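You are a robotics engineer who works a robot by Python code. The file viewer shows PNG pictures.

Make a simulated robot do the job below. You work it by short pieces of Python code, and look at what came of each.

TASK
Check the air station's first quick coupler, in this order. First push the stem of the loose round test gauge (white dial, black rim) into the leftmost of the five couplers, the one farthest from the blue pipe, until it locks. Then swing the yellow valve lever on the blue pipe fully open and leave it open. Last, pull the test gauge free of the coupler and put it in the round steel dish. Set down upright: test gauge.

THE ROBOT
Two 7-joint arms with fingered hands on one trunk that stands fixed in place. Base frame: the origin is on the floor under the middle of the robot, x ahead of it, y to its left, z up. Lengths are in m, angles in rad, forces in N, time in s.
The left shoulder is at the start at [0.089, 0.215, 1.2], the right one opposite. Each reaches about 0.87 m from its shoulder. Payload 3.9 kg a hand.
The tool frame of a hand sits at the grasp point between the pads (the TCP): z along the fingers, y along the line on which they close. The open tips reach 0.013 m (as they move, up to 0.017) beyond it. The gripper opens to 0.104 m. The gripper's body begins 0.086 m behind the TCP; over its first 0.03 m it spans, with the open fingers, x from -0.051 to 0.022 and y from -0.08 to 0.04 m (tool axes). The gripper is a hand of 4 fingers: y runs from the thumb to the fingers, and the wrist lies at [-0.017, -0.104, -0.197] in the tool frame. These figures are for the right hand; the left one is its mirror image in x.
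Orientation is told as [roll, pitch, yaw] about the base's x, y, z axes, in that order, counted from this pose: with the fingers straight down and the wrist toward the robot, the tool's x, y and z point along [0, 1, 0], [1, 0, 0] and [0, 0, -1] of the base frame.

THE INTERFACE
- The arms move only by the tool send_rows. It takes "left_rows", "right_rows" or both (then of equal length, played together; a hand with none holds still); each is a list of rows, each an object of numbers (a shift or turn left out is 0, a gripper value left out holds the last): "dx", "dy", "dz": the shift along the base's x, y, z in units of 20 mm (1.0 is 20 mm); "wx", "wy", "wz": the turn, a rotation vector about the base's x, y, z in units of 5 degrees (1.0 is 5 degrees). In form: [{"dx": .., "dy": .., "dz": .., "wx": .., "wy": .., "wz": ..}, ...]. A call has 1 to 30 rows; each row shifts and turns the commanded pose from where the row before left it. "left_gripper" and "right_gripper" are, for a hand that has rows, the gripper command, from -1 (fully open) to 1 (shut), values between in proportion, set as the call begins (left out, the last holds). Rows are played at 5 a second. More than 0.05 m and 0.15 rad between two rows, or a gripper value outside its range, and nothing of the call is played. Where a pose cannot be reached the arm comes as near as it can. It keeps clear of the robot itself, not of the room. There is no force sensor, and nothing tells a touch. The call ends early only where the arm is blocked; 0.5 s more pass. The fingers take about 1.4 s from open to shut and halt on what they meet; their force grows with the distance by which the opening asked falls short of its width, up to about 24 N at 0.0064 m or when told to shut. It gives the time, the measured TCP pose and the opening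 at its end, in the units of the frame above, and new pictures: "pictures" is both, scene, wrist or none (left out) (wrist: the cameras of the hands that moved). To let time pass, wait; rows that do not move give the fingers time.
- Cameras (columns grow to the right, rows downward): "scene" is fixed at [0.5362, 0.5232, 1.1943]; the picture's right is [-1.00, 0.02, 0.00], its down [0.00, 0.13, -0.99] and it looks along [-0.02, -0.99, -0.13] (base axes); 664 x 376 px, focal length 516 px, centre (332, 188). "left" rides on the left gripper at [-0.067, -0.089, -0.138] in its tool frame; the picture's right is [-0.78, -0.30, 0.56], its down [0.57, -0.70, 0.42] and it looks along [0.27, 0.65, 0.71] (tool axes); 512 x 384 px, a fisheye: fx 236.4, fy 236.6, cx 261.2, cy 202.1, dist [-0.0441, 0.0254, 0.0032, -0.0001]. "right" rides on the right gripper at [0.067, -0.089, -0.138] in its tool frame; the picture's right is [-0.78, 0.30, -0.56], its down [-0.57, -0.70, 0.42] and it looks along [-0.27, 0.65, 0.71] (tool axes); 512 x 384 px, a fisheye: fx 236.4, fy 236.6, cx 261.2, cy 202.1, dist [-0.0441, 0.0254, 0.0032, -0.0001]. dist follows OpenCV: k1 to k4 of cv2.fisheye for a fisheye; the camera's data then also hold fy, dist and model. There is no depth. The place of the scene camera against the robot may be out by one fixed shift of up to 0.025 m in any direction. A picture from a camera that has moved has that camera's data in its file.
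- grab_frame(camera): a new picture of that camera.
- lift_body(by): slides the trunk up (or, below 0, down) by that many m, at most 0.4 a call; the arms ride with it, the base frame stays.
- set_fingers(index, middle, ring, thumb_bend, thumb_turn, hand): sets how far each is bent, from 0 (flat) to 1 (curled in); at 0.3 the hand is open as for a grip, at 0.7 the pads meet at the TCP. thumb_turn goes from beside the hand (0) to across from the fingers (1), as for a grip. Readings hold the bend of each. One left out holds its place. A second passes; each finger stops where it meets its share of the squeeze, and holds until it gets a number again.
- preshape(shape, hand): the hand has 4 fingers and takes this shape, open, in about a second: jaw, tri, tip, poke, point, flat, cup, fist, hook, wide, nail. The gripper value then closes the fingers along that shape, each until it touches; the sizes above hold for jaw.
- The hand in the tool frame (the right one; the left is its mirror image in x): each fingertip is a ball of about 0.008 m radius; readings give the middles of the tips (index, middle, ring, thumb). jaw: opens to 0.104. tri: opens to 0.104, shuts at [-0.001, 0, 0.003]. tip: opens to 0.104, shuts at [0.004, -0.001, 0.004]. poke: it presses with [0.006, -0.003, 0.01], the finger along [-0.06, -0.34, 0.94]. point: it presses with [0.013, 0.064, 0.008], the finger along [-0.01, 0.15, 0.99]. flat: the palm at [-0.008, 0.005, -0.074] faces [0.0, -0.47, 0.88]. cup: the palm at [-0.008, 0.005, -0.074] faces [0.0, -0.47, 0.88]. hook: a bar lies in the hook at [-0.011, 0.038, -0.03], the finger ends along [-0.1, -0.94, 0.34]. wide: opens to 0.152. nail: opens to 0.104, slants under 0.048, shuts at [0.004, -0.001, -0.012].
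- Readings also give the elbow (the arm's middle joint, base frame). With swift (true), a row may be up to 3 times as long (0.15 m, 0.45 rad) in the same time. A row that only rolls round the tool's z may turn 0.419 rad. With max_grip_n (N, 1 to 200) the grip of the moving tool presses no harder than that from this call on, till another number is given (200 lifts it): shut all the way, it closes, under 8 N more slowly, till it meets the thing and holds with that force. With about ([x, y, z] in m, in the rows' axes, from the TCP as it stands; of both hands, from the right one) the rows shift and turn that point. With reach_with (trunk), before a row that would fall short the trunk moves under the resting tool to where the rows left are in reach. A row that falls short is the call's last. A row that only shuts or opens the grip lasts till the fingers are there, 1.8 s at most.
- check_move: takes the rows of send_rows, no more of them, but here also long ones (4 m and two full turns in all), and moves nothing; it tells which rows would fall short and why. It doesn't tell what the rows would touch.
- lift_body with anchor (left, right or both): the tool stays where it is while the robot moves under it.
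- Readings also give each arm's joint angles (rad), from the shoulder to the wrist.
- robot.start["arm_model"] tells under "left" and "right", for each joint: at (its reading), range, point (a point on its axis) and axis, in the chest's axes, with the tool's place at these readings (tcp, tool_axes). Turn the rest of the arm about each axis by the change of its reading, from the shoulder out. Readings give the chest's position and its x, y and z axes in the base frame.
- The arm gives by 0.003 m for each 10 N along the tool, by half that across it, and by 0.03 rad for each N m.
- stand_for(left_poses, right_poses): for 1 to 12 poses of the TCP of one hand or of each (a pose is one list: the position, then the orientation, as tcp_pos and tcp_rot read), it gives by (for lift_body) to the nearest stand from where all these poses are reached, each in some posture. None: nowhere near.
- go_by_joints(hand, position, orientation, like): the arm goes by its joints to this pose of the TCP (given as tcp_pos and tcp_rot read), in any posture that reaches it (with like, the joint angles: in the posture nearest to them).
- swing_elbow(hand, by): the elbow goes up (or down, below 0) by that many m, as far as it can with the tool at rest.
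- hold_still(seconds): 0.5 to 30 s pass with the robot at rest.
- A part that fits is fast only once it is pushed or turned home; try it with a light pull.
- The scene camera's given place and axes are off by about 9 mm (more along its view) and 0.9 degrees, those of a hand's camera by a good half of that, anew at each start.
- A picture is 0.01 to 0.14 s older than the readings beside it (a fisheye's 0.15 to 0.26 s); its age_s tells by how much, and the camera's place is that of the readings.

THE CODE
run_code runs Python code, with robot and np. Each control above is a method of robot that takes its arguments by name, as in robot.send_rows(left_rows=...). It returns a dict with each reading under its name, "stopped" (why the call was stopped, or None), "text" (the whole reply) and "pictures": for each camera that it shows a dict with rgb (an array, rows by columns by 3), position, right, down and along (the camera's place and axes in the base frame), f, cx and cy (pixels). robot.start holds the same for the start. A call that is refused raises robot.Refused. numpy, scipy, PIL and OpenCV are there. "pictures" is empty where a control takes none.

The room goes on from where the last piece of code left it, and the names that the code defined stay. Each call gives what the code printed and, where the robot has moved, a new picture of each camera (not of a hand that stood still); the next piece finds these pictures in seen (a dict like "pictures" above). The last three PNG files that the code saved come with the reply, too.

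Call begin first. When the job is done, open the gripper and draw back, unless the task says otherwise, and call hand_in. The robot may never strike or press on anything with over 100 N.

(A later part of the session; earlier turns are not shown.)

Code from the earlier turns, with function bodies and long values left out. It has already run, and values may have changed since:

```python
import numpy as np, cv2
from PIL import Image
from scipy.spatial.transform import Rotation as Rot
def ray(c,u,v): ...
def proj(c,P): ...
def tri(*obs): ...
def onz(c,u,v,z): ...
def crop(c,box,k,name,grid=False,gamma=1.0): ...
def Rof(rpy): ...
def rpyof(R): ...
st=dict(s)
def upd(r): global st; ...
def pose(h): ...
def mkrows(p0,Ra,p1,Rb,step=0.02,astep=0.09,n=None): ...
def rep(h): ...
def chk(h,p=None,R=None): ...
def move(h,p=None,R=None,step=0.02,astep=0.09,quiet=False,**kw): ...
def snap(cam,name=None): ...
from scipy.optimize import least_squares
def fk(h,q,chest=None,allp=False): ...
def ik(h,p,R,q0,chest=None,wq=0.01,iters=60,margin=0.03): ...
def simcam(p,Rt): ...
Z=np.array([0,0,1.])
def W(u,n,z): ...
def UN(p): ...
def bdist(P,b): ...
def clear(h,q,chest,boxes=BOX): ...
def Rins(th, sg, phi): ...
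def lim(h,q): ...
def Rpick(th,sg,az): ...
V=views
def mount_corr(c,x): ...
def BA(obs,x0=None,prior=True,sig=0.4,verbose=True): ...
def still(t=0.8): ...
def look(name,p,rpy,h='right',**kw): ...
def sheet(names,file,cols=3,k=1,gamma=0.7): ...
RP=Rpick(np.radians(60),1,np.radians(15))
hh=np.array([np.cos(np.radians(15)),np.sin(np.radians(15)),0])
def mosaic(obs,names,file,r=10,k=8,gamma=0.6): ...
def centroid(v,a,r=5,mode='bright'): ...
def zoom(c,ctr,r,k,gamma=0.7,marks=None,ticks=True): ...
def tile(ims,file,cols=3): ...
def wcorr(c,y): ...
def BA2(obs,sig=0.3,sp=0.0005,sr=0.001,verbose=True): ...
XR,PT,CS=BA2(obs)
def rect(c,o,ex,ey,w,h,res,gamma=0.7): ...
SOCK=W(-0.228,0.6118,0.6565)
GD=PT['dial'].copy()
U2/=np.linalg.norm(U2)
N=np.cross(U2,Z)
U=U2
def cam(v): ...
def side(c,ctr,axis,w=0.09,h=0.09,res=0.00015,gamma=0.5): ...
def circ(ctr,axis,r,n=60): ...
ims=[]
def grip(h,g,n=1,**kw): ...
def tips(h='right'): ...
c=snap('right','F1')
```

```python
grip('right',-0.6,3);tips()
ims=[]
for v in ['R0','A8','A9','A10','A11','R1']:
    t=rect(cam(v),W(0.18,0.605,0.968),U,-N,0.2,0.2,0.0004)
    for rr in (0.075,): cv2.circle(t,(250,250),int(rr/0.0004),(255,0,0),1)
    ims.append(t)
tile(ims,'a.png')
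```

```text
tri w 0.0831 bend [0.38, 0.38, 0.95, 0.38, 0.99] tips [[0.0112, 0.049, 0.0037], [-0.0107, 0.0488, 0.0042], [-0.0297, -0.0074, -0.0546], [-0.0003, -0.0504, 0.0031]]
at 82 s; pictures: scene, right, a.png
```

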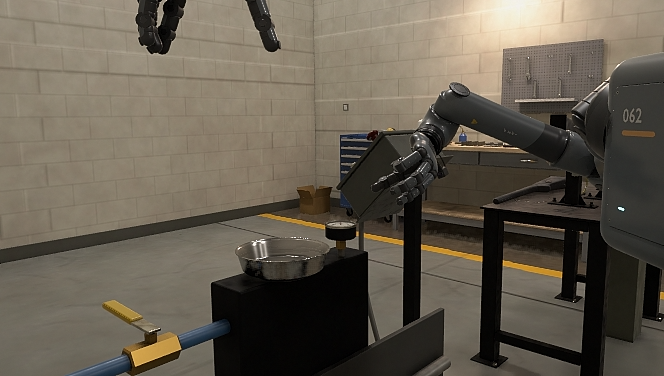

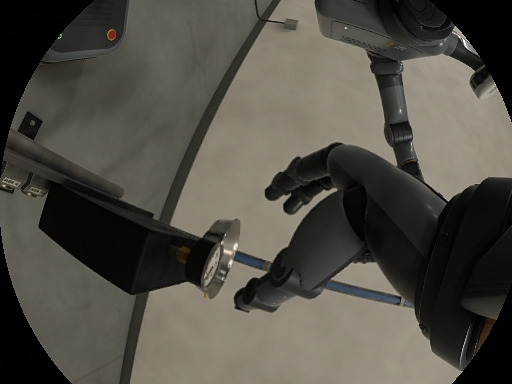

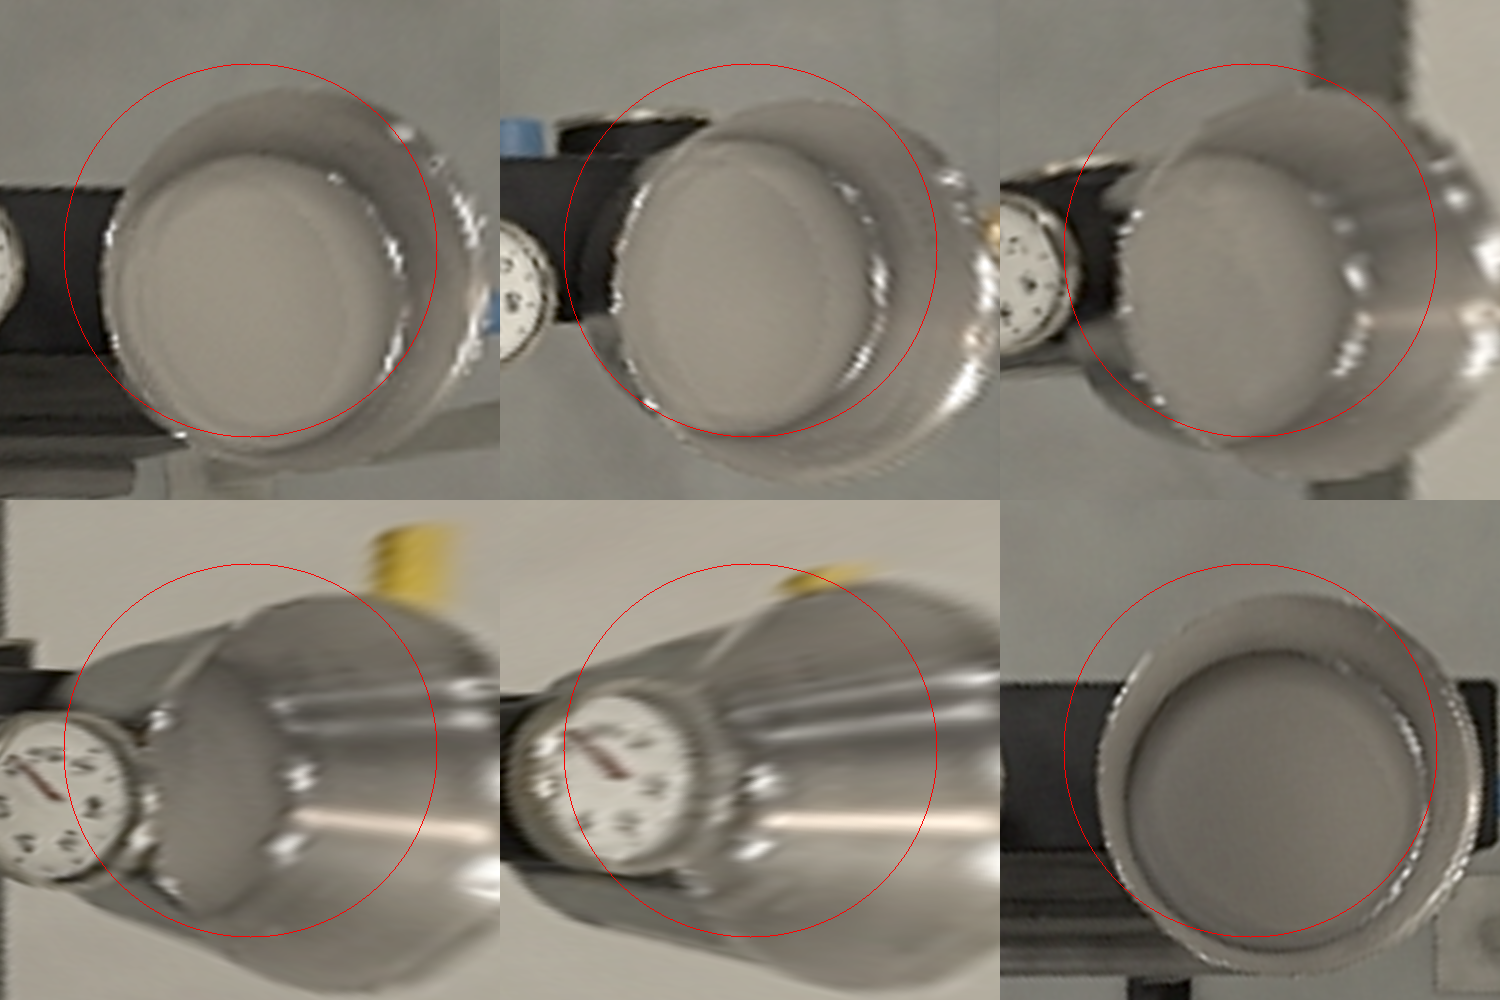

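```python
def Rcam(c):
    Rc=np.array([c['right'],c['down'],c['along']]).T;u_,_,vt=np.linalg.svd(Rc);return u_@vt
ms=[(c['pose'][1].T@(c['position']-c['pose'][0]),c['pose'][1].T@Rcam(c)) for k,c in V.items() if k[0]=='A' and 'pose' in c]
MP=np.mean([m[0] for m in ms],0);MR=Rot.from_matrix([m[1] for m in ms]).mean().as_matrix()
print(MP,np.std([m[0] for m in ms],0),np.std([Rot.from_matrix(MR.T@m[1]).as_rotvec() for m in ms],0))
# camera in the tool frame (calibrated)
CT=dict(V['A0']);CT['position']=MP;CT['right'],CT['down'],CT['along']=MR.T;CT=mount_corr(CT,XR)
def fpose(c):
    p,Rt=c['pose'];R2_=Rcam(c)@MR.T;Rm=Rot.from_matrix([Rt,R2_]).mean().as_matrix()
    return 0.5*(p+c['position']-Rm@MP),Rm
def tcam(c):
    d=dict(CT);d['rgb']=c['rgb'];return d
def fcam(c):
    p,Rt=fpose(c);d=tcam(c);d['position']=p+Rt@CT['position']
    for k in('right','down','along'):d[k]=Rt@CT[k]
    return d
Gc=np.array([GD[0],GD[1],0.982]);gt=np.array([-0.0002,-0.0005,0.0036])
PG=Gc-RP@gt
move('right',PG-0.045*hh+[0,0,0.015],RP,quiet=True)
c=look('B0',PG,RP,step=0.008)
print(fpose(c)[0]-PG,Rot.from_matrix(fpose(c)[1]@RP.T).as_rotvec());tips()
fc=fcam(c);tp=np.array(st['right_fingertips'])
mk=np.r_[proj(fc,circ(GD,Z,0.0275)),proj(fc,circ(GD-[0,0,0.024],Z,0.0275)),proj(fc,circ(GD-[0,0,0.0606],Z,0.006,12)),proj(tcam(c),tp)]
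Image.fromarray(zoom(c,(260,250),80,6,0.5,mk)).save('a.png')
Image.fromarray(side(fc,GD-[0,0,0.03],Z)).save('b.png')
```

```text
[ 0.067  -0.0886 -0.1375] [0.0008 0.0009 0.0009] [0.0016 0.0013 0.0013]
right t 86.1 pos [0.4496, -0.3826, 0.9834] rot [-1.05, 0.004, 1.83] w 0.0831 stop None 
   q [-0.581, 1.075, 0.653, 2.107, 2.225, -1.105, -2.288] elbow [-0.029, -0.4791, 1.0753]
[ 0.0012 -0.0008 -0.    ] [-0.0037 -0.004  -0.0019]
tri w 0.0831 bend [0.38, 0.38, 0.95, 0.38, 0.99] tips [[0.0112, 0.049, 0.0037], [-0.0107, 0.0488, 0.0042], [-0.0297, -0.0074, -0.0546], [-0.0003, -0.0504, 0.0031]]
at 86 s; pictures: scene, right, a.png, b.png
```

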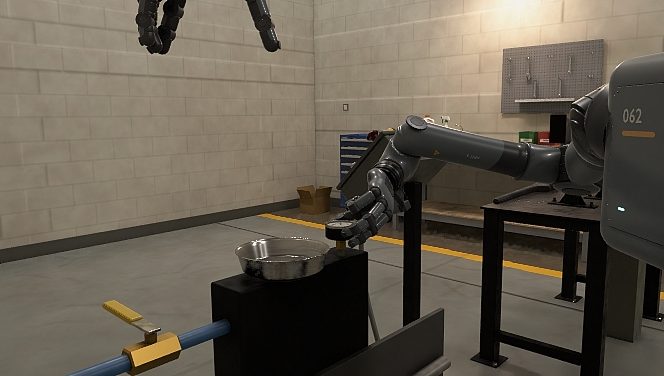

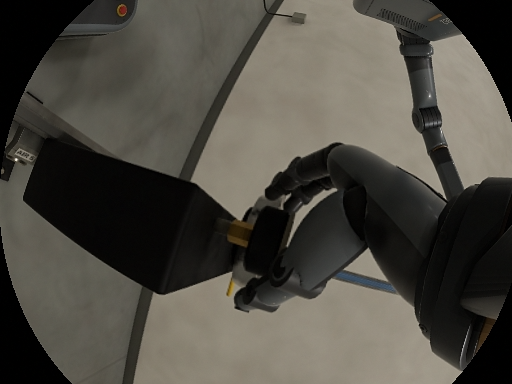

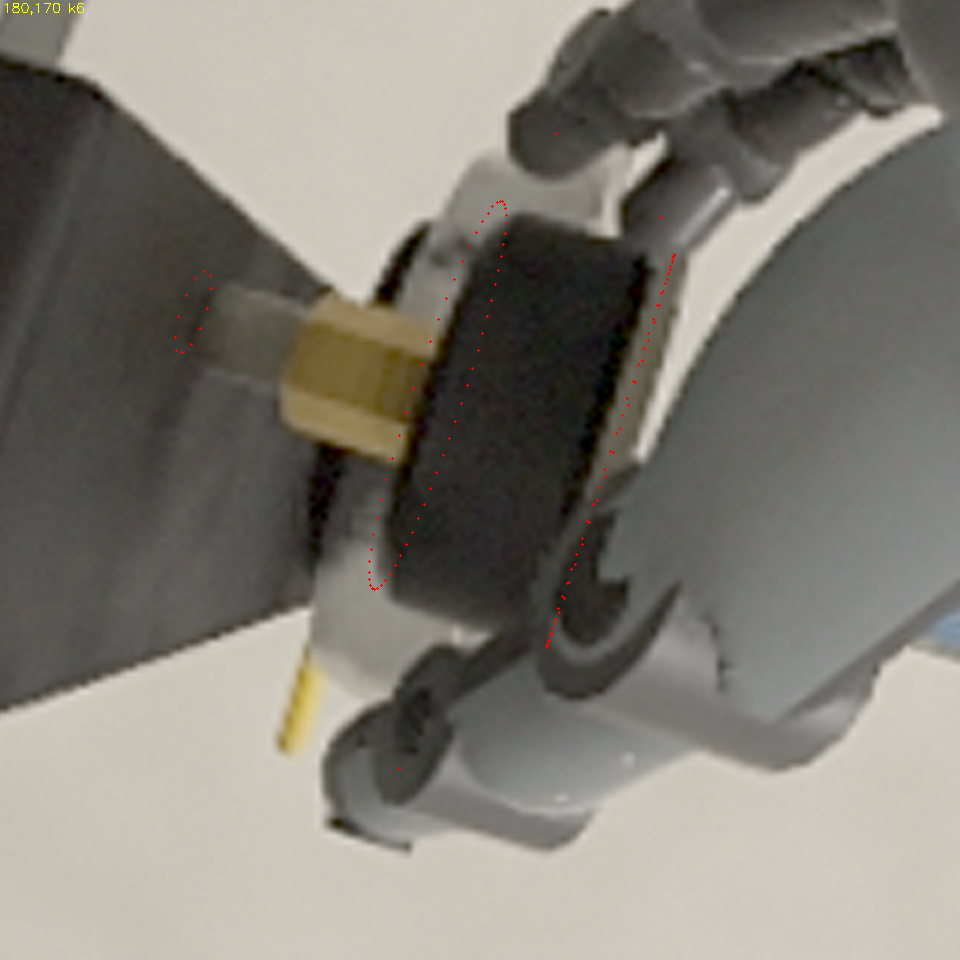

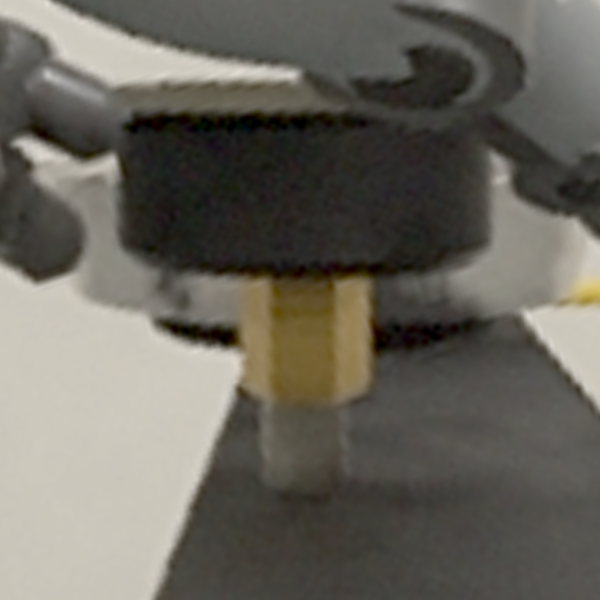

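```python
def rel(h,d=(0,0,0),w=(0,0,0),n=1,**kw):
    d=np.array(d,float)/n/0.02;w=np.degrees(np.array(w,float))/n/5
    row=dict(dx=float(d[0]),dy=float(d[1]),dz=float(d[2]),wx=float(w[0]),wy=float(w[1]),wz=float(w[2]))
    r=upd(robot.send_rows(**{h+'_rows':[row]*n},**kw))
    if r['stopped']:print('STOP',r['text'])
    return r
def shot(name,h='right',t=0.7):
    still(t);c=snap(h,name);c['pose']=pose(h);c['tips']=np.array(st[h+'_fingertips']);return c
rel('right',(0,0,0.001))
grip('right',-0.25,3);tips()
c1=shot('B1')
grip('right',1.0,8,max_grip_n=4);tips()
c2=shot('B2');tips();rep('right')
tile([side(fcam(c),GD-[0,0,0.03],Z) for c in(c1,c2)],'a.png',2)
tile([zoom(c,(260,250),60,6,0.5) for c in(c1,c2)],'b.png',2)
```

```text
tri w 0.0655 bend [0.45, 0.45, 0.95, 0.45, 0.99] tips [[0.0109, 0.0405, 0.0044], [-0.0109, 0.0397, 0.0041], [-0.0297, -0.0074, -0.0546], [0.0, -0.0411, 0.0025]]
tri w 0.0508 bend [0.5, 0.51, 1.0, 0.5, 1.0] tips [[0.0104, 0.0329, 0.0045], [-0.011, 0.0328, 0.0041], [-0.0301, -0.0065, -0.0608], [0.0004, -0.0366, 0.0035]]
tri w 0.0508 bend [0.5, 0.51, 1.0, 0.5, 1.0] tips [[0.0104, 0.0329, 0.0045], [-0.011, 0.0328, 0.0041], [-0.0301, -0.0065, -0.0608], [0.0004, -0.0366, 0.0035]]
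right t 91.3 pos [0.4496, -0.3826, 0.9832] rot [-1.05, 0.004, 1.83] w 0.0508 stop None 
   q [-0.581, 1.075, 0.651, 2.107, 2.225, -1.105, -2.288] elbow [-0.029, -0.4791, 1.0753]
at 91 s; pictures: scene, right, a.png, b.png
```

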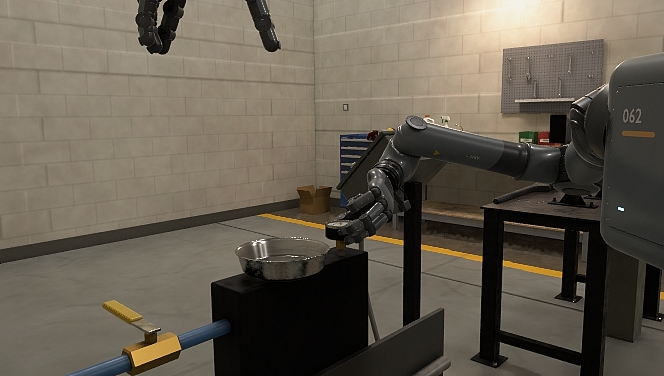

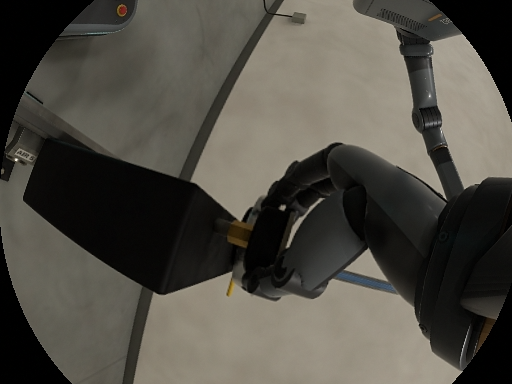

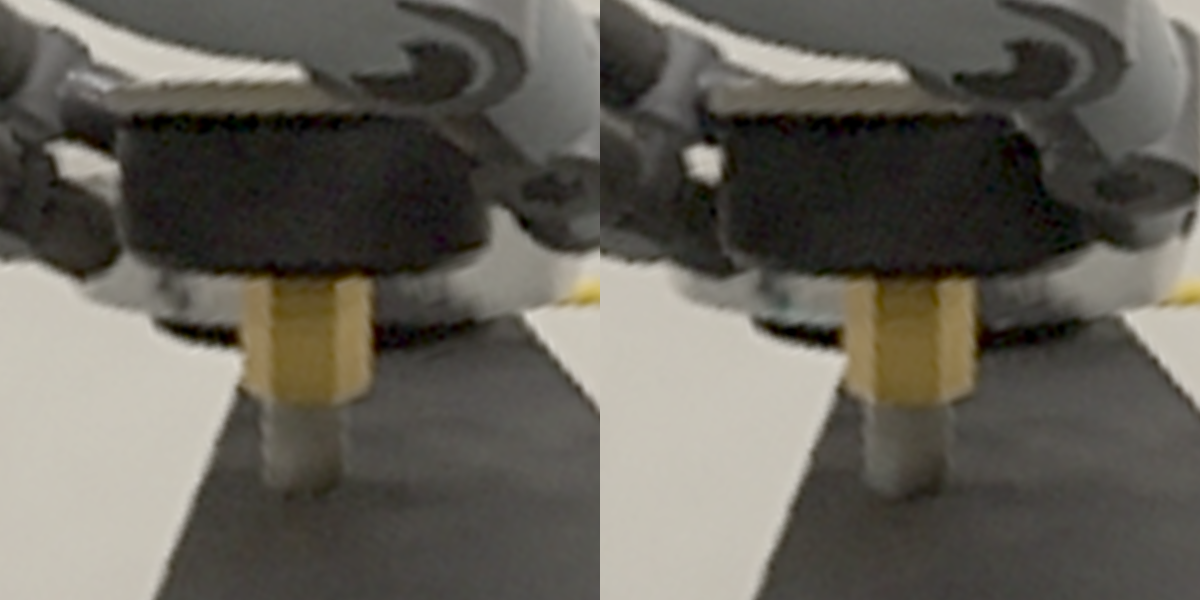

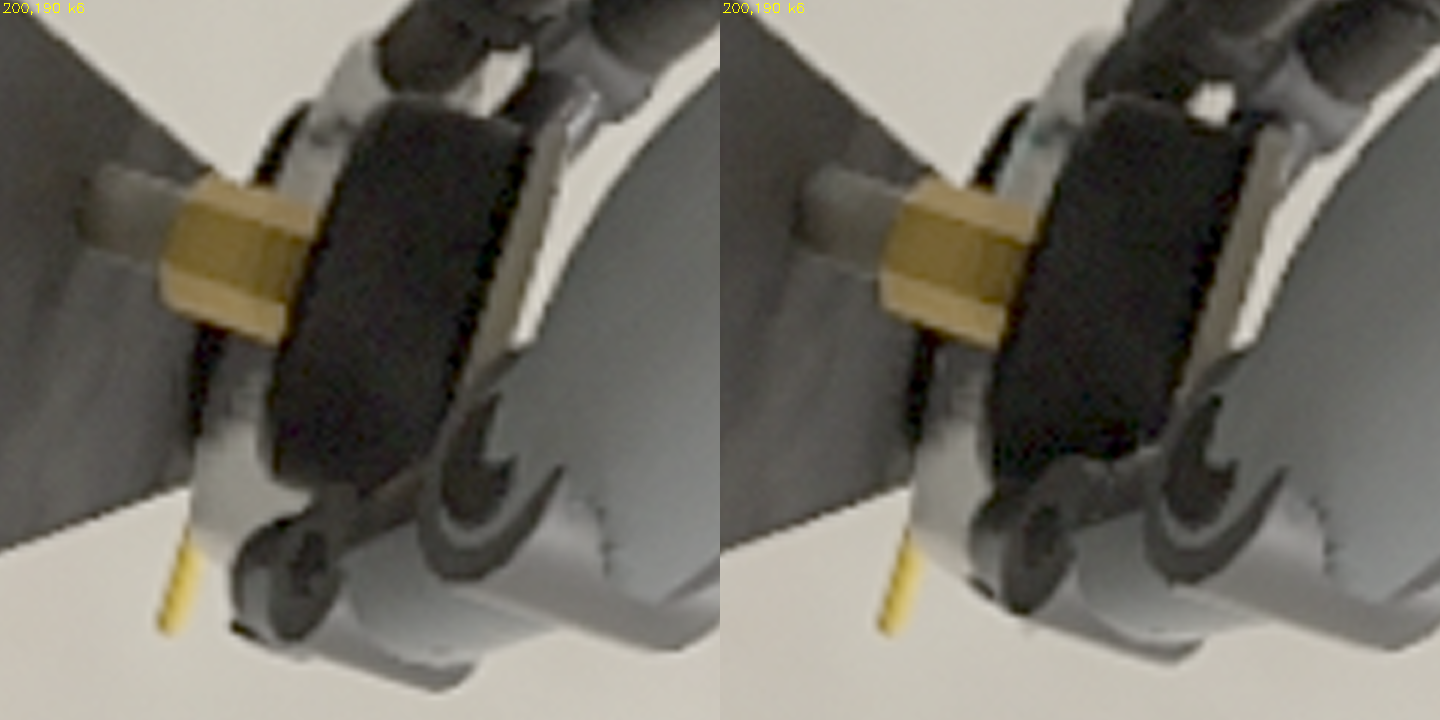

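```python
grip('right',1.0,3,max_grip_n=200)
c0=shot('B3');tips()
rel('right',(0,0,0.012),n=4);c1=shot('B4');rep('right')
rel('right',(0,0,0.028),n=5);c2=shot('B5');rep('right');tips()
pB,RB=fpose(V['B2'])
GT=RB.T@(GD+[0,0,0.002]-pB); AT=RB.T@(-Z)   # dial top centre and stem direction in the tool frame
print(GT,AT)
tile([side(tcam(c),GT+0.035*AT,-AT) for c in(c0,c1,c2)],'a.png',3)
```

```text
tri w 0.0454 bend [0.52, 0.53, 1.0, 0.54, 1.0] tips [[0.01, 0.0315, 0.0038], [-0.011, 0.031, 0.0033], [-0.0297, -0.0051, -0.0642], [-0.0001, -0.0342, 0.0036]]
right t 94.8 pos [0.4515, -0.3814, 0.9974] rot [-1.05, 0.004, 1.83] w 0.0454 stop None 
   q [-0.59, 1.096, 0.684, 2.112, 2.246, -1.105, -2.269] elbow [-0.025, -0.4817, 1.0809]
right t 96.7 pos [0.4494, -0.3822, 1.0243] rot [-1.05, 0.004, 1.83] w 0.0453 stop None 
   q [-0.583, 1.107, 0.75, 2.128, 2.26, -1.133, -2.206] elbow [-0.0242, -0.4856, 1.0852]
tri w 0.0453 bend [0.52, 0.53, 1.0, 0.54, 1.0] tips [[0.01, 0.0315, 0.0038], [-0.011, 0.031, 0.0033], [-0.0297, -0.0051, -0.0642], [-0.0001, -0.0342, 0.0036]]
[-0.0122  0.0005 -0.0045] [0.8674 0.0045 0.4976]
at 97 s; pictures: scene, right, a.png
```

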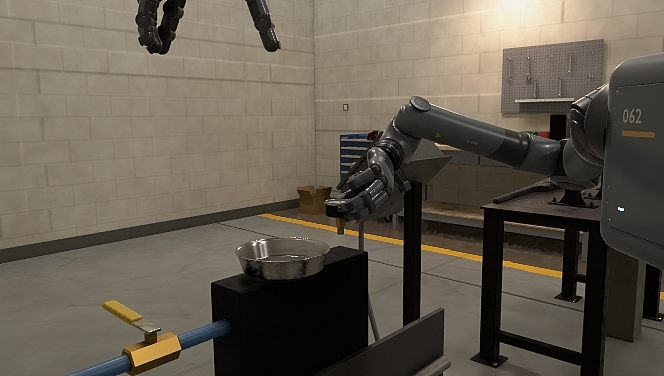

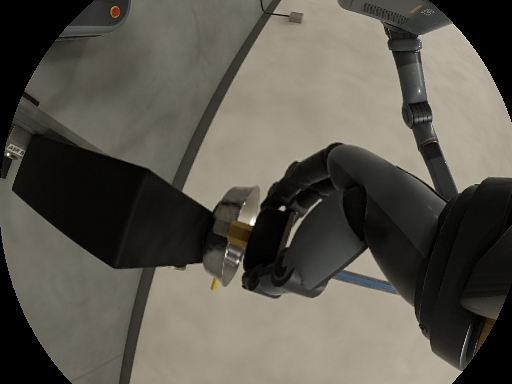

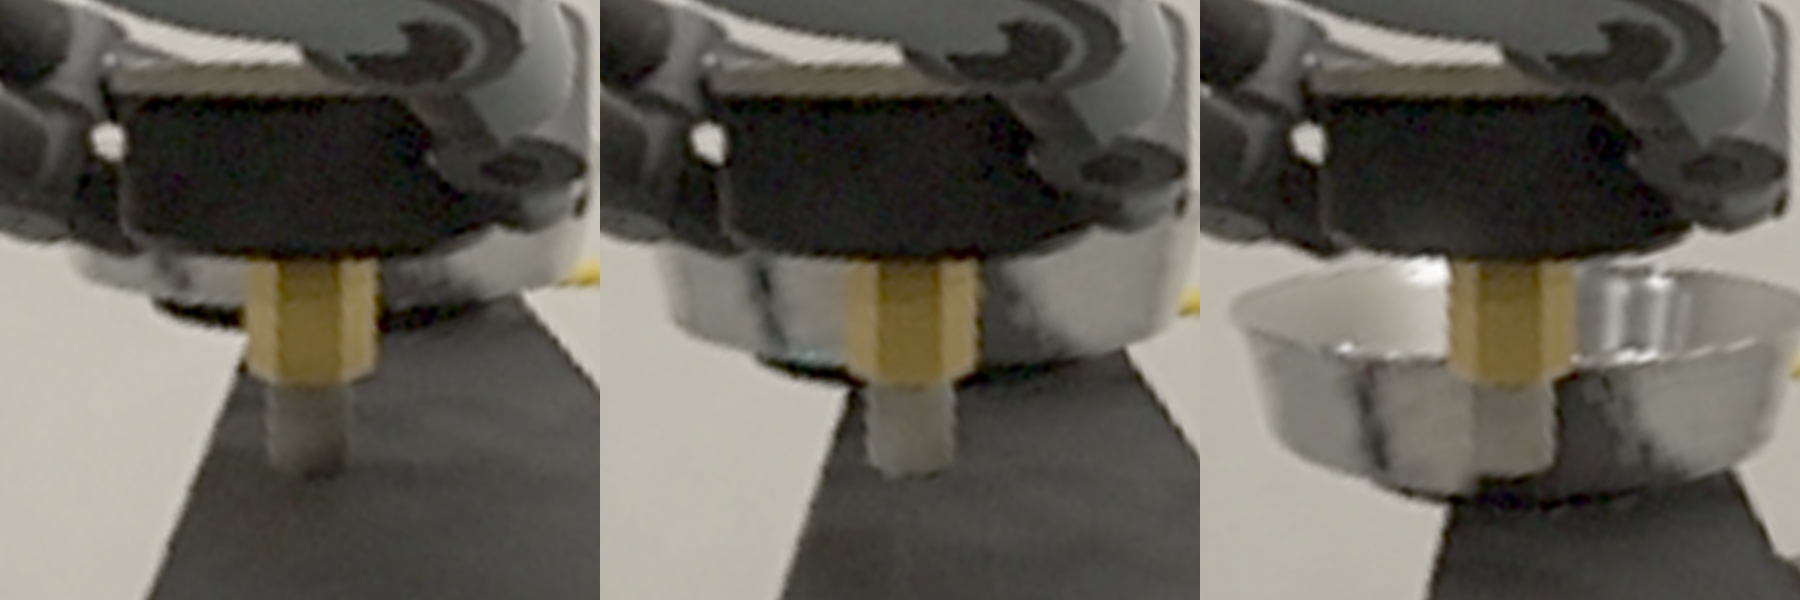

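```python
d=GT+0.035*AT-CT['position'];ex=np.cross(d,-AT);ex/=np.linalg.norm(ex)
GT=GT+0.0017*ex
TIP=GT+0.0612*AT
print(ex,GT,TIP)
def gmodel(GT,AT):
    return np.r_[circ(GT,AT,0.029),circ(GT+0.025*AT,AT,0.0275),circ(GT+0.047*AT,AT,0.006,16),circ(GT+0.0612*AT,AT,0.005,16)]
Image.fromarray(zoom(V['B4'],(250,245),50,10,0.5,proj(CT,gmodel(GT,AT)))).save('a.png')
def Rgoal(aw,phi,AT=None):
    a=globals()['AT'] if AT is None else AT
    b=np.array([-0.5,0,0.866]);b=b-a*(a@b);b/=np.linalg.norm(b)
    bw=Rot.from_rotvec(aw*phi).apply(-Z)
    return np.array([aw,bw,np.cross(aw,bw)]).T@np.array([a,b,np.cross(a,b)])
RI=Rgoal(-N,np.radians(50))
PI=SOCK-RI@TIP
print(UN(PI),rpyof(RI))
move('right',pose('right')[0]+[0,0,0.07],RP)
p1=W(-0.17,0.70,1.08)
r=chk('right',p1,RI)
q=np.array(st['right_joint angles']);p0,Ra=pose('right');rv=Rot.from_matrix(RI@Ra.T).as_rotvec()
for t in np.linspace(0,1,6):
    Rt=Rot.from_rotvec(rv*t).as_matrix()@Ra;q,e=ik('right',p0+(p1-p0)*t,Rt,q);print(q.round(2),round(e,4),clear('right',q,st['chest position']),UN(p0+(p1-p0)*t+Rt@TIP))
```

```text
[-0.2609 -0.8473  0.4625] [-0.0126 -0.0009 -0.0037] [ 0.0405 -0.0007  0.0268]
[-0.2171  0.6631  0.6578] [0.5262 0.8727 0.7893]
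right t 98.0 pos [0.4507, -0.3817, 1.0962] rot [-1.05, 0.004, 1.83] w 0.0453 stop None 
   q [-0.564, 1.18, 0.909, 2.126, 2.33, -1.189, -2.065] elbow [-0.0158, -0.4952, 1.1089]
every row is in reach
right fingertips at the last pose, as now bent (base frame): [[0.381, -0.594, 1.055], [0.388, -0.612, 1.049], [0.434, -0.638, 1.108], [0.355, -0.632, 1.102]]
[-0.57  1.18  0.91  2.13  2.33 -1.19 -2.06] 0.0 (0.18, (2, 'dish')) [0.0529 0.5907 1.0478]
[-0.76  1.34  1.08  2.11  2.2  -1.2  -1.62] 0.0 (0.208, (2, 'dish')) [-0.0044  0.6019  1.0465]
[-0.9   1.52  1.18  1.98  2.1  -1.33 -1.23] 0.0 (0.224, (2, 'block')) [-0.0566  0.6109  1.0509]
[-0.99  1.73  1.18  1.75  2.05 -1.52 -0.95] 0.0 (0.227, (2, 'block')) [-0.102   0.6205  1.0595]
[-1.09  1.99  1.09  1.4   2.09 -1.71 -0.79] 0.0 (0.222, (2, 'block')) [-0.1404  0.6334  1.0697]
[-1.12  2.54  0.32  0.79  2.67 -1.79 -0.95] 0.0063 (0.219, (2, 'cbox')) [-0.173   0.6516  1.0787]
at 98 s; pictures: scene, right, a.png
```

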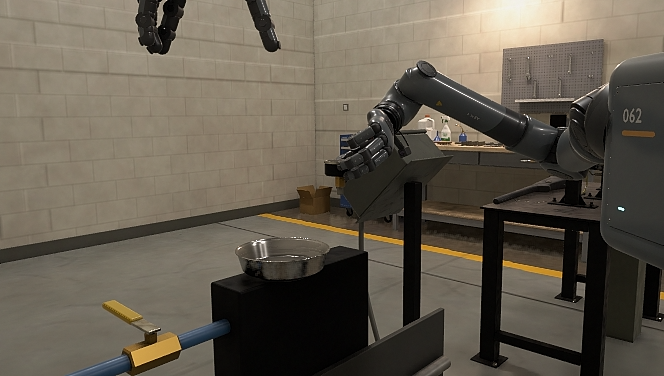

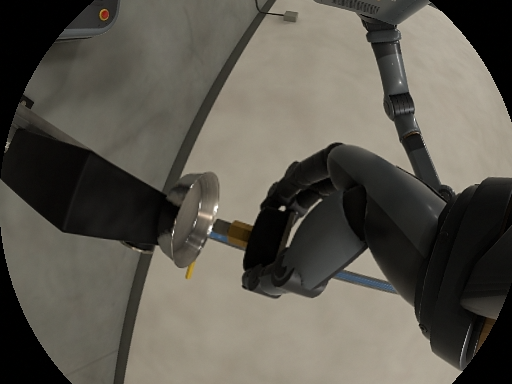

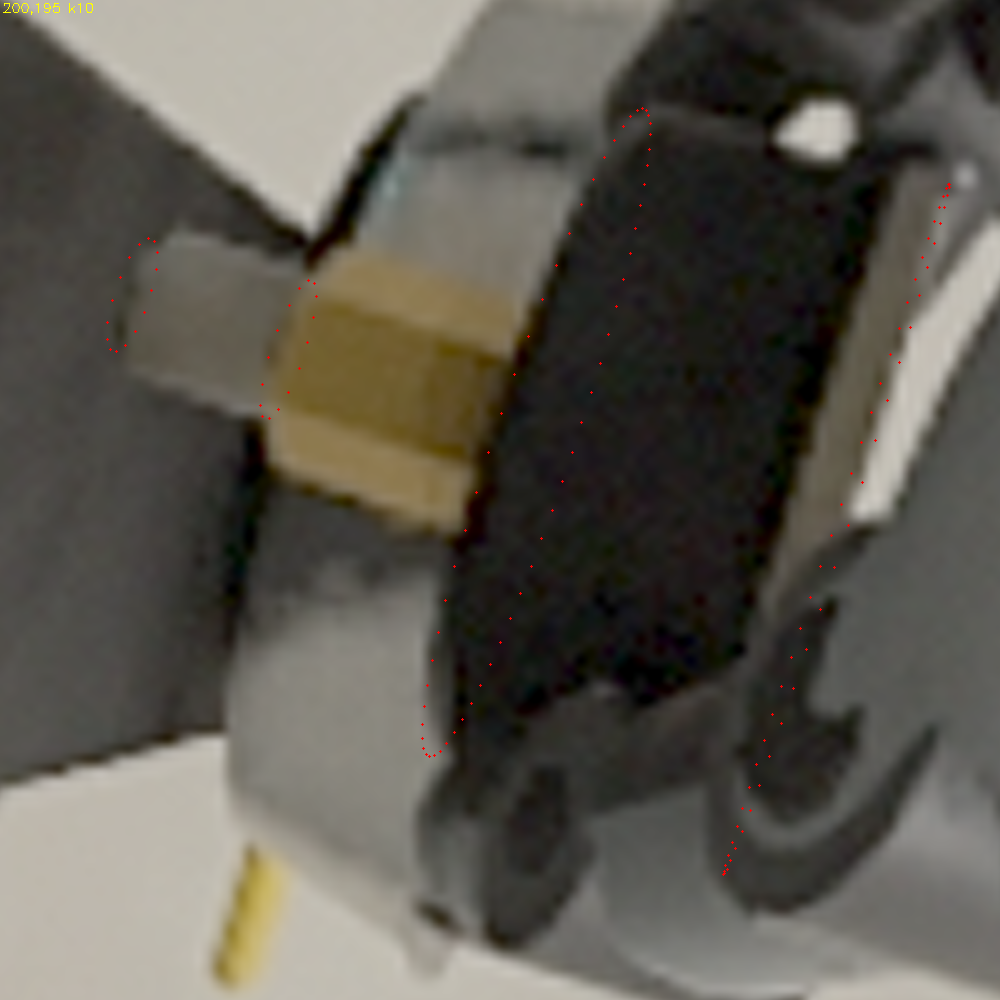

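```python
TIP=GT+0.0602*AT
p0,Ra=pose('right');rv=Rot.from_matrix(RI@Ra.T).as_rotvec()
Rm=Rot.from_rotvec(rv*0.5).as_matrix()@Ra
move('right',W(-0.13,0.67,1.04),Rm,astep=0.07)
print(clear('right',st['right_joint angles'],st['chest position']))
r=chk('right',W(-0.20,0.70,0.88),RI)
```

```text
right t 101.9 pos [0.3771, -0.5675, 1.0368] rot [-0.198, 0.223, 1.152] w 0.0454 stop None 
   q [-0.756, 1.457, 0.949, 1.796, 1.951, -1.489, -1.262] elbow [0.0024, -0.5065, 1.1949]
(0.164, (1, 'cbox'))
every row is in reach
right fingertips at the last pose, as now bent (base frame): [[0.361, -0.615, 0.859], [0.369, -0.634, 0.852], [0.415, -0.659, 0.911], [0.336, -0.654, 0.906]]
at 102 s; pictures: scene, right
```

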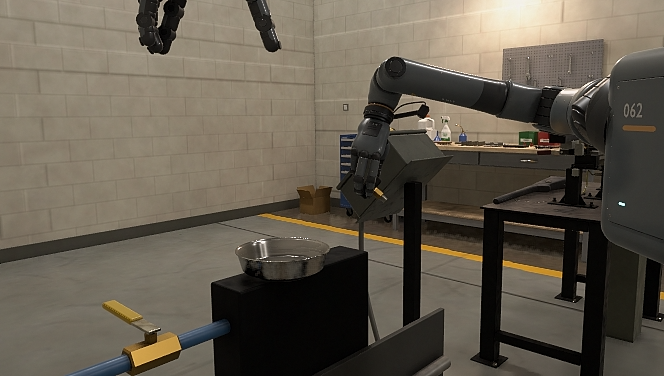

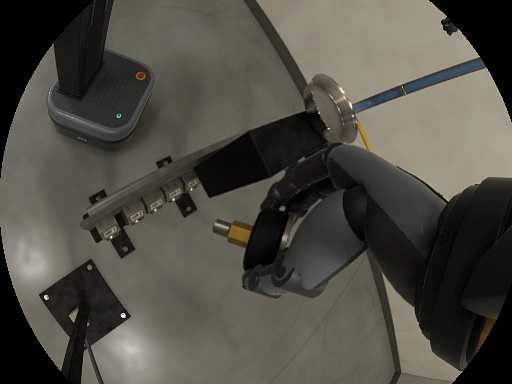

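```python
move('right',W(-0.20,0.70,0.88),RI,astep=0.07)
print(clear('right',st['right_joint angles'],st['chest position']),st['chest position'])
ch=np.array(st['chest position'])
for dz in(-0.12,-0.15,-0.18):
    print(dz,clear('right',st['right_joint angles'],ch+[0,0,dz]))
    for pp in (PI+0.025*N,PI-0.02*N):
        q,e=ik('right',pp,RI,st['right_joint angles'],ch+[0,0,dz]);print('  ',q.round(2),round(e,4),clear('right',q,ch+[0,0,dz]))
```

```text
right t 106.1 pos [0.3542, -0.6365, 0.8823] rot [0.528, 0.874, 0.793] w 0.0449 stop None 
   q [0.501, 1.307, -0.543, 0.981, 1.492, -1.85, -0.726] elbow [0.1832, -0.491, 1.126]
(0.128, (2, 'block')) [0.0004, -0.0003, 1.1828]
-0.12 (0.108, (3, 'block'))
   [ 0.48  1.14 -0.62  0.76  1.42 -1.67 -0.84] 0.0001 (0.107, (1, 'block'))
   [ 0.2   1.3  -0.51  1.18  1.53 -1.61 -0.65] 0.0 (0.069, (2, 'coup'))
-0.15 (0.105, (1, 'block'))
   [ 0.43  1.22 -0.58  0.89  1.46 -1.71 -0.79] 0.0 (0.105, (1, 'plate'))
   [ 0.16  1.37 -0.47  1.26  1.58 -1.65 -0.62] 0.0 (0.069, (2, 'coup'))
-0.18 (0.105, (1, 'block'))
   [ 0.4   1.29 -0.54  0.99  1.5  -1.76 -0.75] 0.0001 (0.098, (1, 'plate'))
   [ 0.13  1.44 -0.43  1.32  1.63 -1.68 -0.6 ] 0.0 (0.069, (2, 'coup'))
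at 106 s; pictures: scene, right
```

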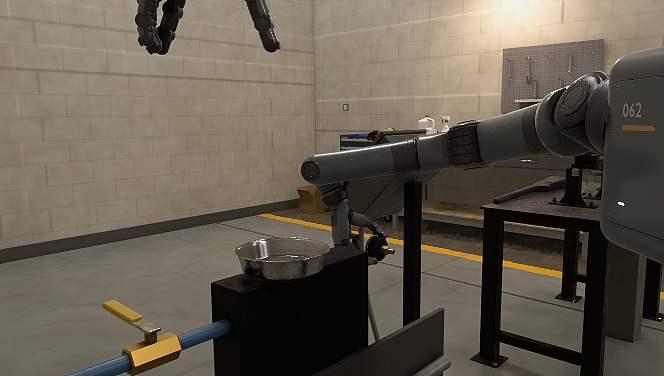

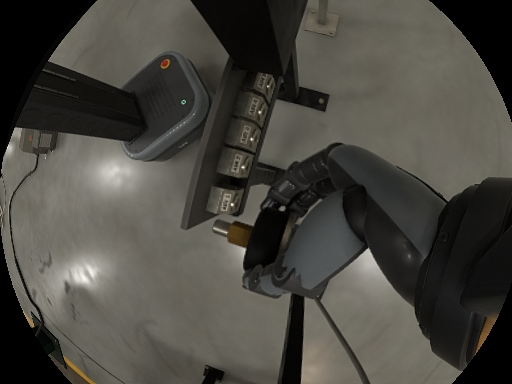

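```python
r=upd(robot.lift_body(by=-0.16));rep('right')
PI=SOCK-RI@TIP
c=look('C0',PI+0.02*N,RI,step=0.012)
def status(c,file=None):
    p,Rt=fpose(c);tp=p+Rt@TIP
    print('tip-sock (u,n,z)',UN(tp-SOCK),'axis',UN(Rt@AT),'w',st['right_width'],st['right_fingertips'])
    fc=fcam(c)
    mk=np.r_[proj(fc,circ(SOCK,N,0.009,24)),proj(fc,circ(SOCK,N,0.0155,36)),proj(fc,[PT[k] for k in ['bp','bm','fp','fm','lBR','lTR','lTL','lBL']]),proj(CT,circ(TIP,AT,0.005,12)),proj(CT,circ(GT+0.025*AT,AT,0.0275,40))]
    t=zoom(c,(215,230),60,7,0.6,mk)
    if file: Image.fromarray(t).save(file)
    return t
status(c,'a.png');
```

```text
right t 108.8 pos [0.3547, -0.6373, 0.7224] rot [0.522, 0.872, 0.791] w 0.0442 stop None 
   q [0.499, 1.309, -0.541, 0.983, 1.492, -1.85, -0.728] elbow [0.1826, -0.488, 0.9664]
right t 111.3 pos [0.3272, -0.6366, 0.657] rot [0.54, 0.873, 0.801] w 0.0442 stop None 
   q [0.384, 1.257, -0.545, 0.979, 1.482, -1.73, -0.75] elbow [0.1678, -0.4879, 0.9408]
tip-sock (u,n,z) [ 0.0005  0.0193 -0.0012] axis [-0.0016 -1.      0.0081] w 0.0442 [[0.01, 0.0322, 0.0039], [-0.011, 0.031, 0.0033], [-0.0297, -0.0051, -0.0642], [0.0004, -0.0337, 0.0028]]
at 111 s; pictures: scene, right, left, a.png
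```

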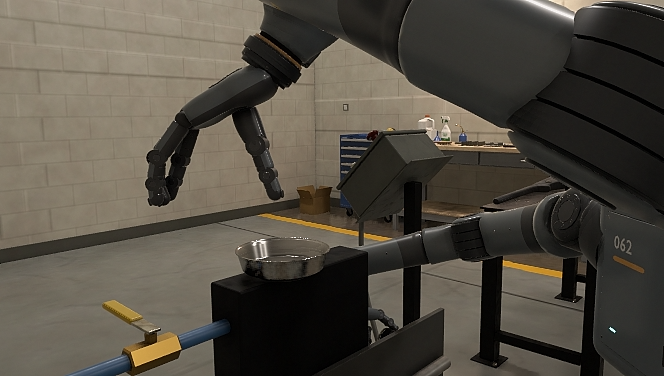

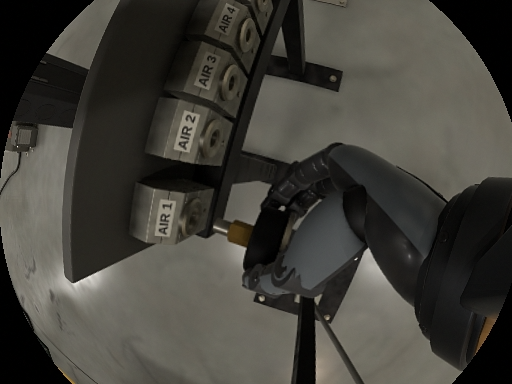

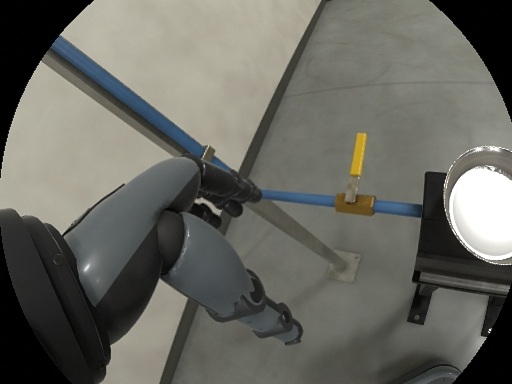

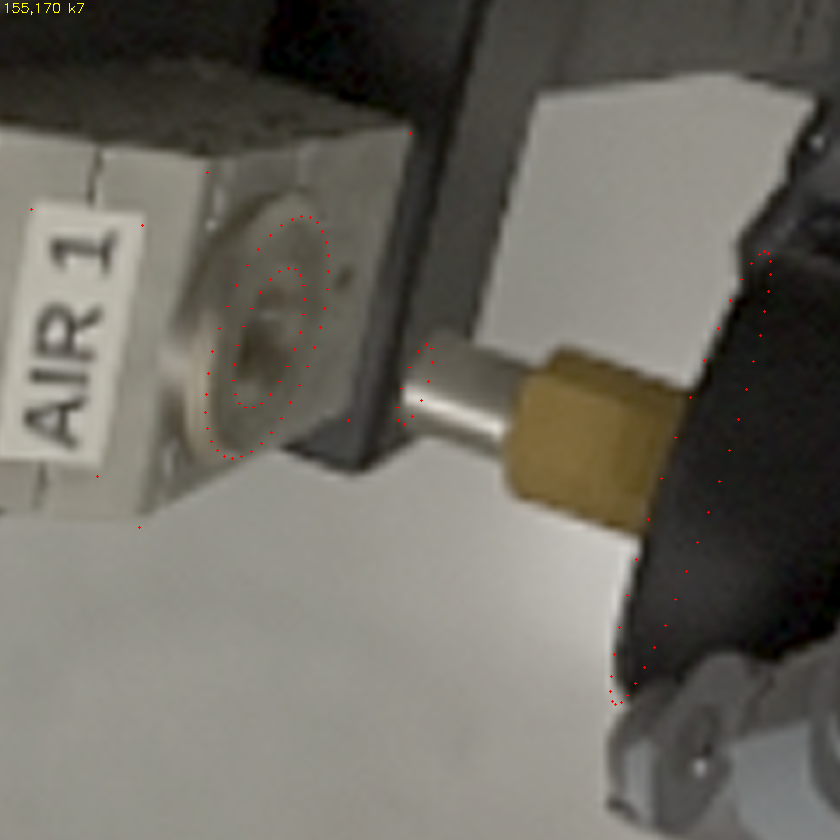

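```python
from scipy.ndimage import map_coordinates, gaussian_filter
def gray(c): return gaussian_filter(c['rgb'].astype(float).mean(2),0.5)
l0=np.mean([PT[k] for k in['lBR','lTR','lTL','lBL']],0)
lv=(PT['lTR']+PT['lTL']-PT['lBR']-PT['lBL']);lv-=U*(lv@U);lv/=np.linalg.norm(lv)
gx,gy=np.meshgrid(np.linspace(-0.018,0.018,55),np.linspace(-0.008,0.008,25))
LP=gx.reshape(-1,1)*U+gy.reshape(-1,1)*lv
def samp(c,g,P):
    uv=proj(c,P);x=map_coordinates(g,[uv[:,1],uv[:,0]],order=1,mode='nearest');return (x-x.mean())/x.std()
REF=['A0','A1','A2','A3','A4','A5'];GR={v:gray(V[v]) for v in REF}
labs=[]
for k,(du,dz) in enumerate([(0,0),(0.0675,-0.004),(0.1185,-0.007)]):
    def f(x):
        T=np.array([samp(CS[v],GR[v],l0+x+LP) for v in REF]);return (T-T.mean(0)).ravel()
    o=least_squares(f,W(du,0,dz),diff_step=None,x_scale=0.001,jac='3-point')
    ctr=l0+o.x;labs.append((ctr,np.mean([samp(CS[v],GR[v],ctr+LP) for v in ['A0','A1','A3']],0)));print(UN(ctr),np.sqrt(2*o.cost/len(o.fun)))
def vispose(c):
    g=gray(c);p,Rt=fpose(c)
    def mk(y):
        R2_=Rot.from_rotvec(y[3:]*1e-3).as_matrix()@Rt;p2=p+y[:3]*1e-3
        d=tcam(c);d['position']=p2+R2_@CT['position']
        for k in('right','down','along'):d[k]=R2_@CT[k]
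        return d,p2,R2_
    def f(y):
        d=mk(y)[0];return np.r_[np.concatenate([samp(d,g,ct+LP)-T for ct,T in labs])*0.25,y[:3]/0.8,y[3:]/2.0]
    o=least_squares(f,np.zeros(6),jac='3-point',diff_step=None);d,p2,R2_=mk(o.x)
    print('vis corr mm',UN(o.x[:3]).round(2),'mrad',UN(o.x[3:]).round(1),'fit',round(float(np.sqrt(np.mean((o.fun[:-6]*4)**2))),2))
    return d,p2,R2_
def status(c,file=None):
    fc,p,Rt=vispose(c);tp=p+Rt@TIP;c['vis']=(p,Rt)
    print('tip-sock (u,n,z)',UN(tp-SOCK),'axis',UN(Rt@AT),'w',st['right_width'],st['right_fingertips'])
    mk=np.r_[proj(fc,circ(SOCK,N,0.009,24)),proj(fc,circ(SOCK,N,0.0155,36)),proj(fc,[PT[k] for k in ['bp','bm','fp','fm','lBR','lTR','lTL','lBL']]),proj(CT,circ(TIP,AT,0.005,12)),proj(CT,circ(GT+0.025*AT,AT,0.0275,40))]
    t=zoom(c,(225,232),55,8,0.6,mk)
    if file: Image.fromarray(t).save(file)
    return t
status(V['C0'])
p,Rt=V['C0']['vis']
def servo(c,standoff,n=4):
    p,Rt=c['vis'];w=Rot.from_matrix(RI@Rt.T).as_rotvec();rel('right',(SOCK+standoff*N-RI@TIP)-p,w,n=n)
servo(V['C0'],0.006)
c=shot('C1');rep('right');status(c,'a.png');
```

```text
[-0.2206  0.6016  0.6834] 0.28869075783164877
[-0.143   0.6015  0.6801] 0.26518379596426417
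[-0.1028  0.6031  0.6771] 0.47951508395665726
vis corr mm [-0.89  0.28  0.6 ] mrad [0.4 0.6 1.1] fit 0.24
tip-sock (u,n,z) [-0.0005  0.0196 -0.0006] axis [-0.0026 -1.      0.0084] w 0.0442 [[0.01, 0.0322, 0.0039], [-0.011, 0.031, 0.0033], [-0.0297, -0.0051, -0.0642], [0.0004, -0.0337, 0.0028]]
right t 113.2 pos [0.3174, -0.6271, 0.6573] rot [0.526, 0.867, 0.784] w 0.0442 stop None 
   q [0.29, 1.311, -0.501, 1.105, 1.529, -1.705, -0.688] elbow [0.1489, -0.4927, 0.9499]
vis corr mm [ 0.13 -0.9   0.72] mrad [ 0.1 -0.  -0. ] fit 0.27
tip-sock (u,n,z) [ 0.0007  0.006  -0.0002] axis [ 0.005  -1.     -0.0001] w 0.0442 [[0.01, 0.0322, 0.0039], [-0.011, 0.031, 0.0033], [-0.0297, -0.0051, -0.0642], [0.0004, -0.0337, 0.0028]]
at 113 s; pictures: scene, right, a.png
```

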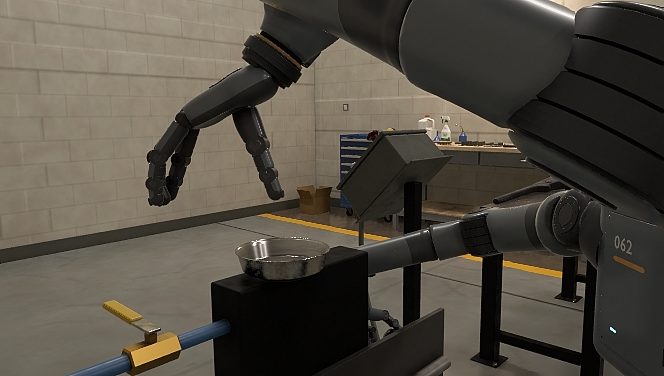

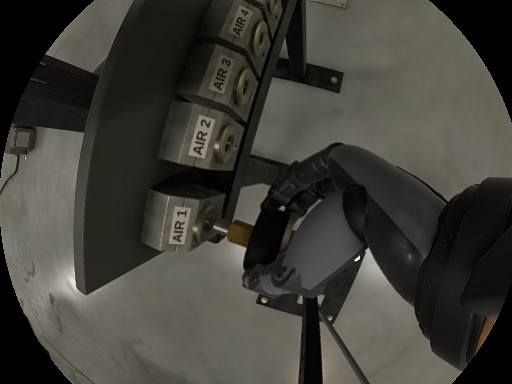

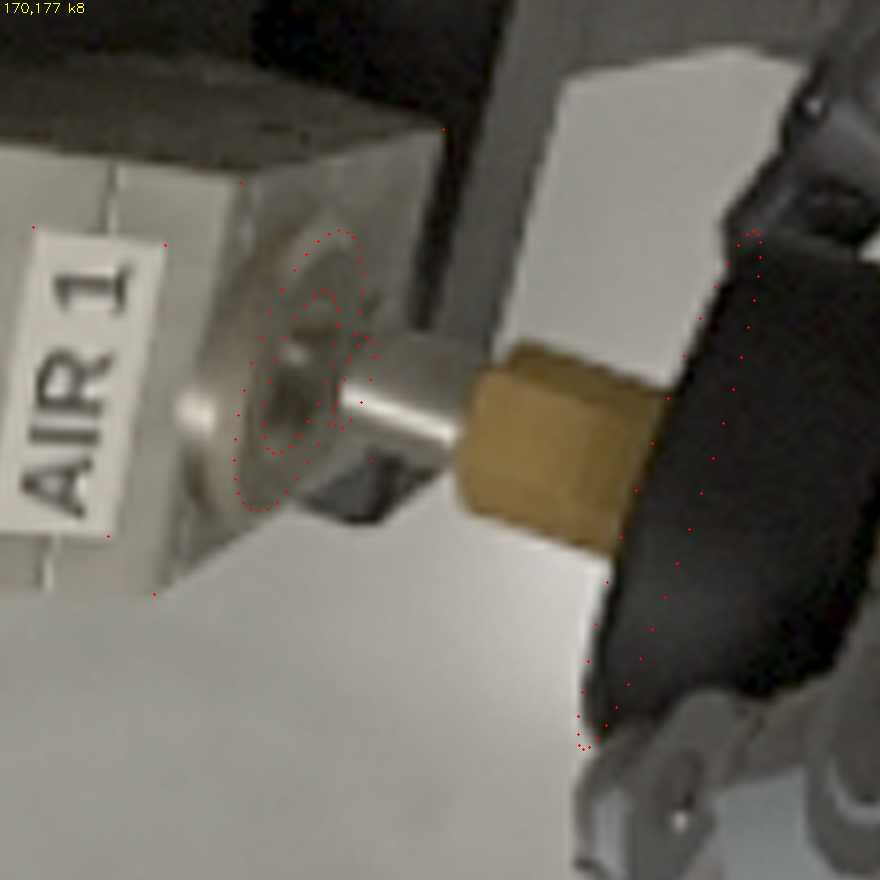

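```python
def sv(c): return side(tcam(c),GT+0.04*AT,-AT,w=0.07,h=0.09,res=0.00015,gamma=0.55)
def svs(names,file):
    ims=[]
    for n in names:
        t=sv(V[n]);cv2.line(t,(233,0),(233,600),(255,0,0),1)
        for a in (0,0.025,0.047,0.0602): y=int(300+(a-0.04)/0.00015);cv2.line(t,(213,y),(253,y),(255,0,0),1)
        cv2.putText(t,n,(5,590),0,0.7,(255,255,0),2);ims.append(t)
    tile(ims,file,len(ims))
rel('right',-0.011*N-0.001*U,n=6)
c=shot('C2');rep('right');status(c,'a.png');svs(['B4','C1','C2'],'b.png')
```

```text
right t 115.3 pos [0.3124, -0.6216, 0.6593] rot [0.515, 0.866, 0.773] w 0.044 stop None 
   q [0.234, 1.346, -0.475, 1.176, 1.555, -1.686, -0.654] elbow [0.1383, -0.4953, 0.9556]
vis corr mm [-0.4   0.15 -0.19] mrad [-0.1  0.   0.6] fit 0.31
tip-sock (u,n,z) [ 0.001  -0.0008  0.0006] axis [ 0.0067 -0.9999 -0.0079] w 0.044 [[0.01, 0.0322, 0.0039], [-0.011, 0.031, 0.0033], [-0.0297, -0.0051, -0.0642], [-0.0011, -0.0343, 0.0023]]
at 115 s; pictures: scene, right, a.png, b.png
```

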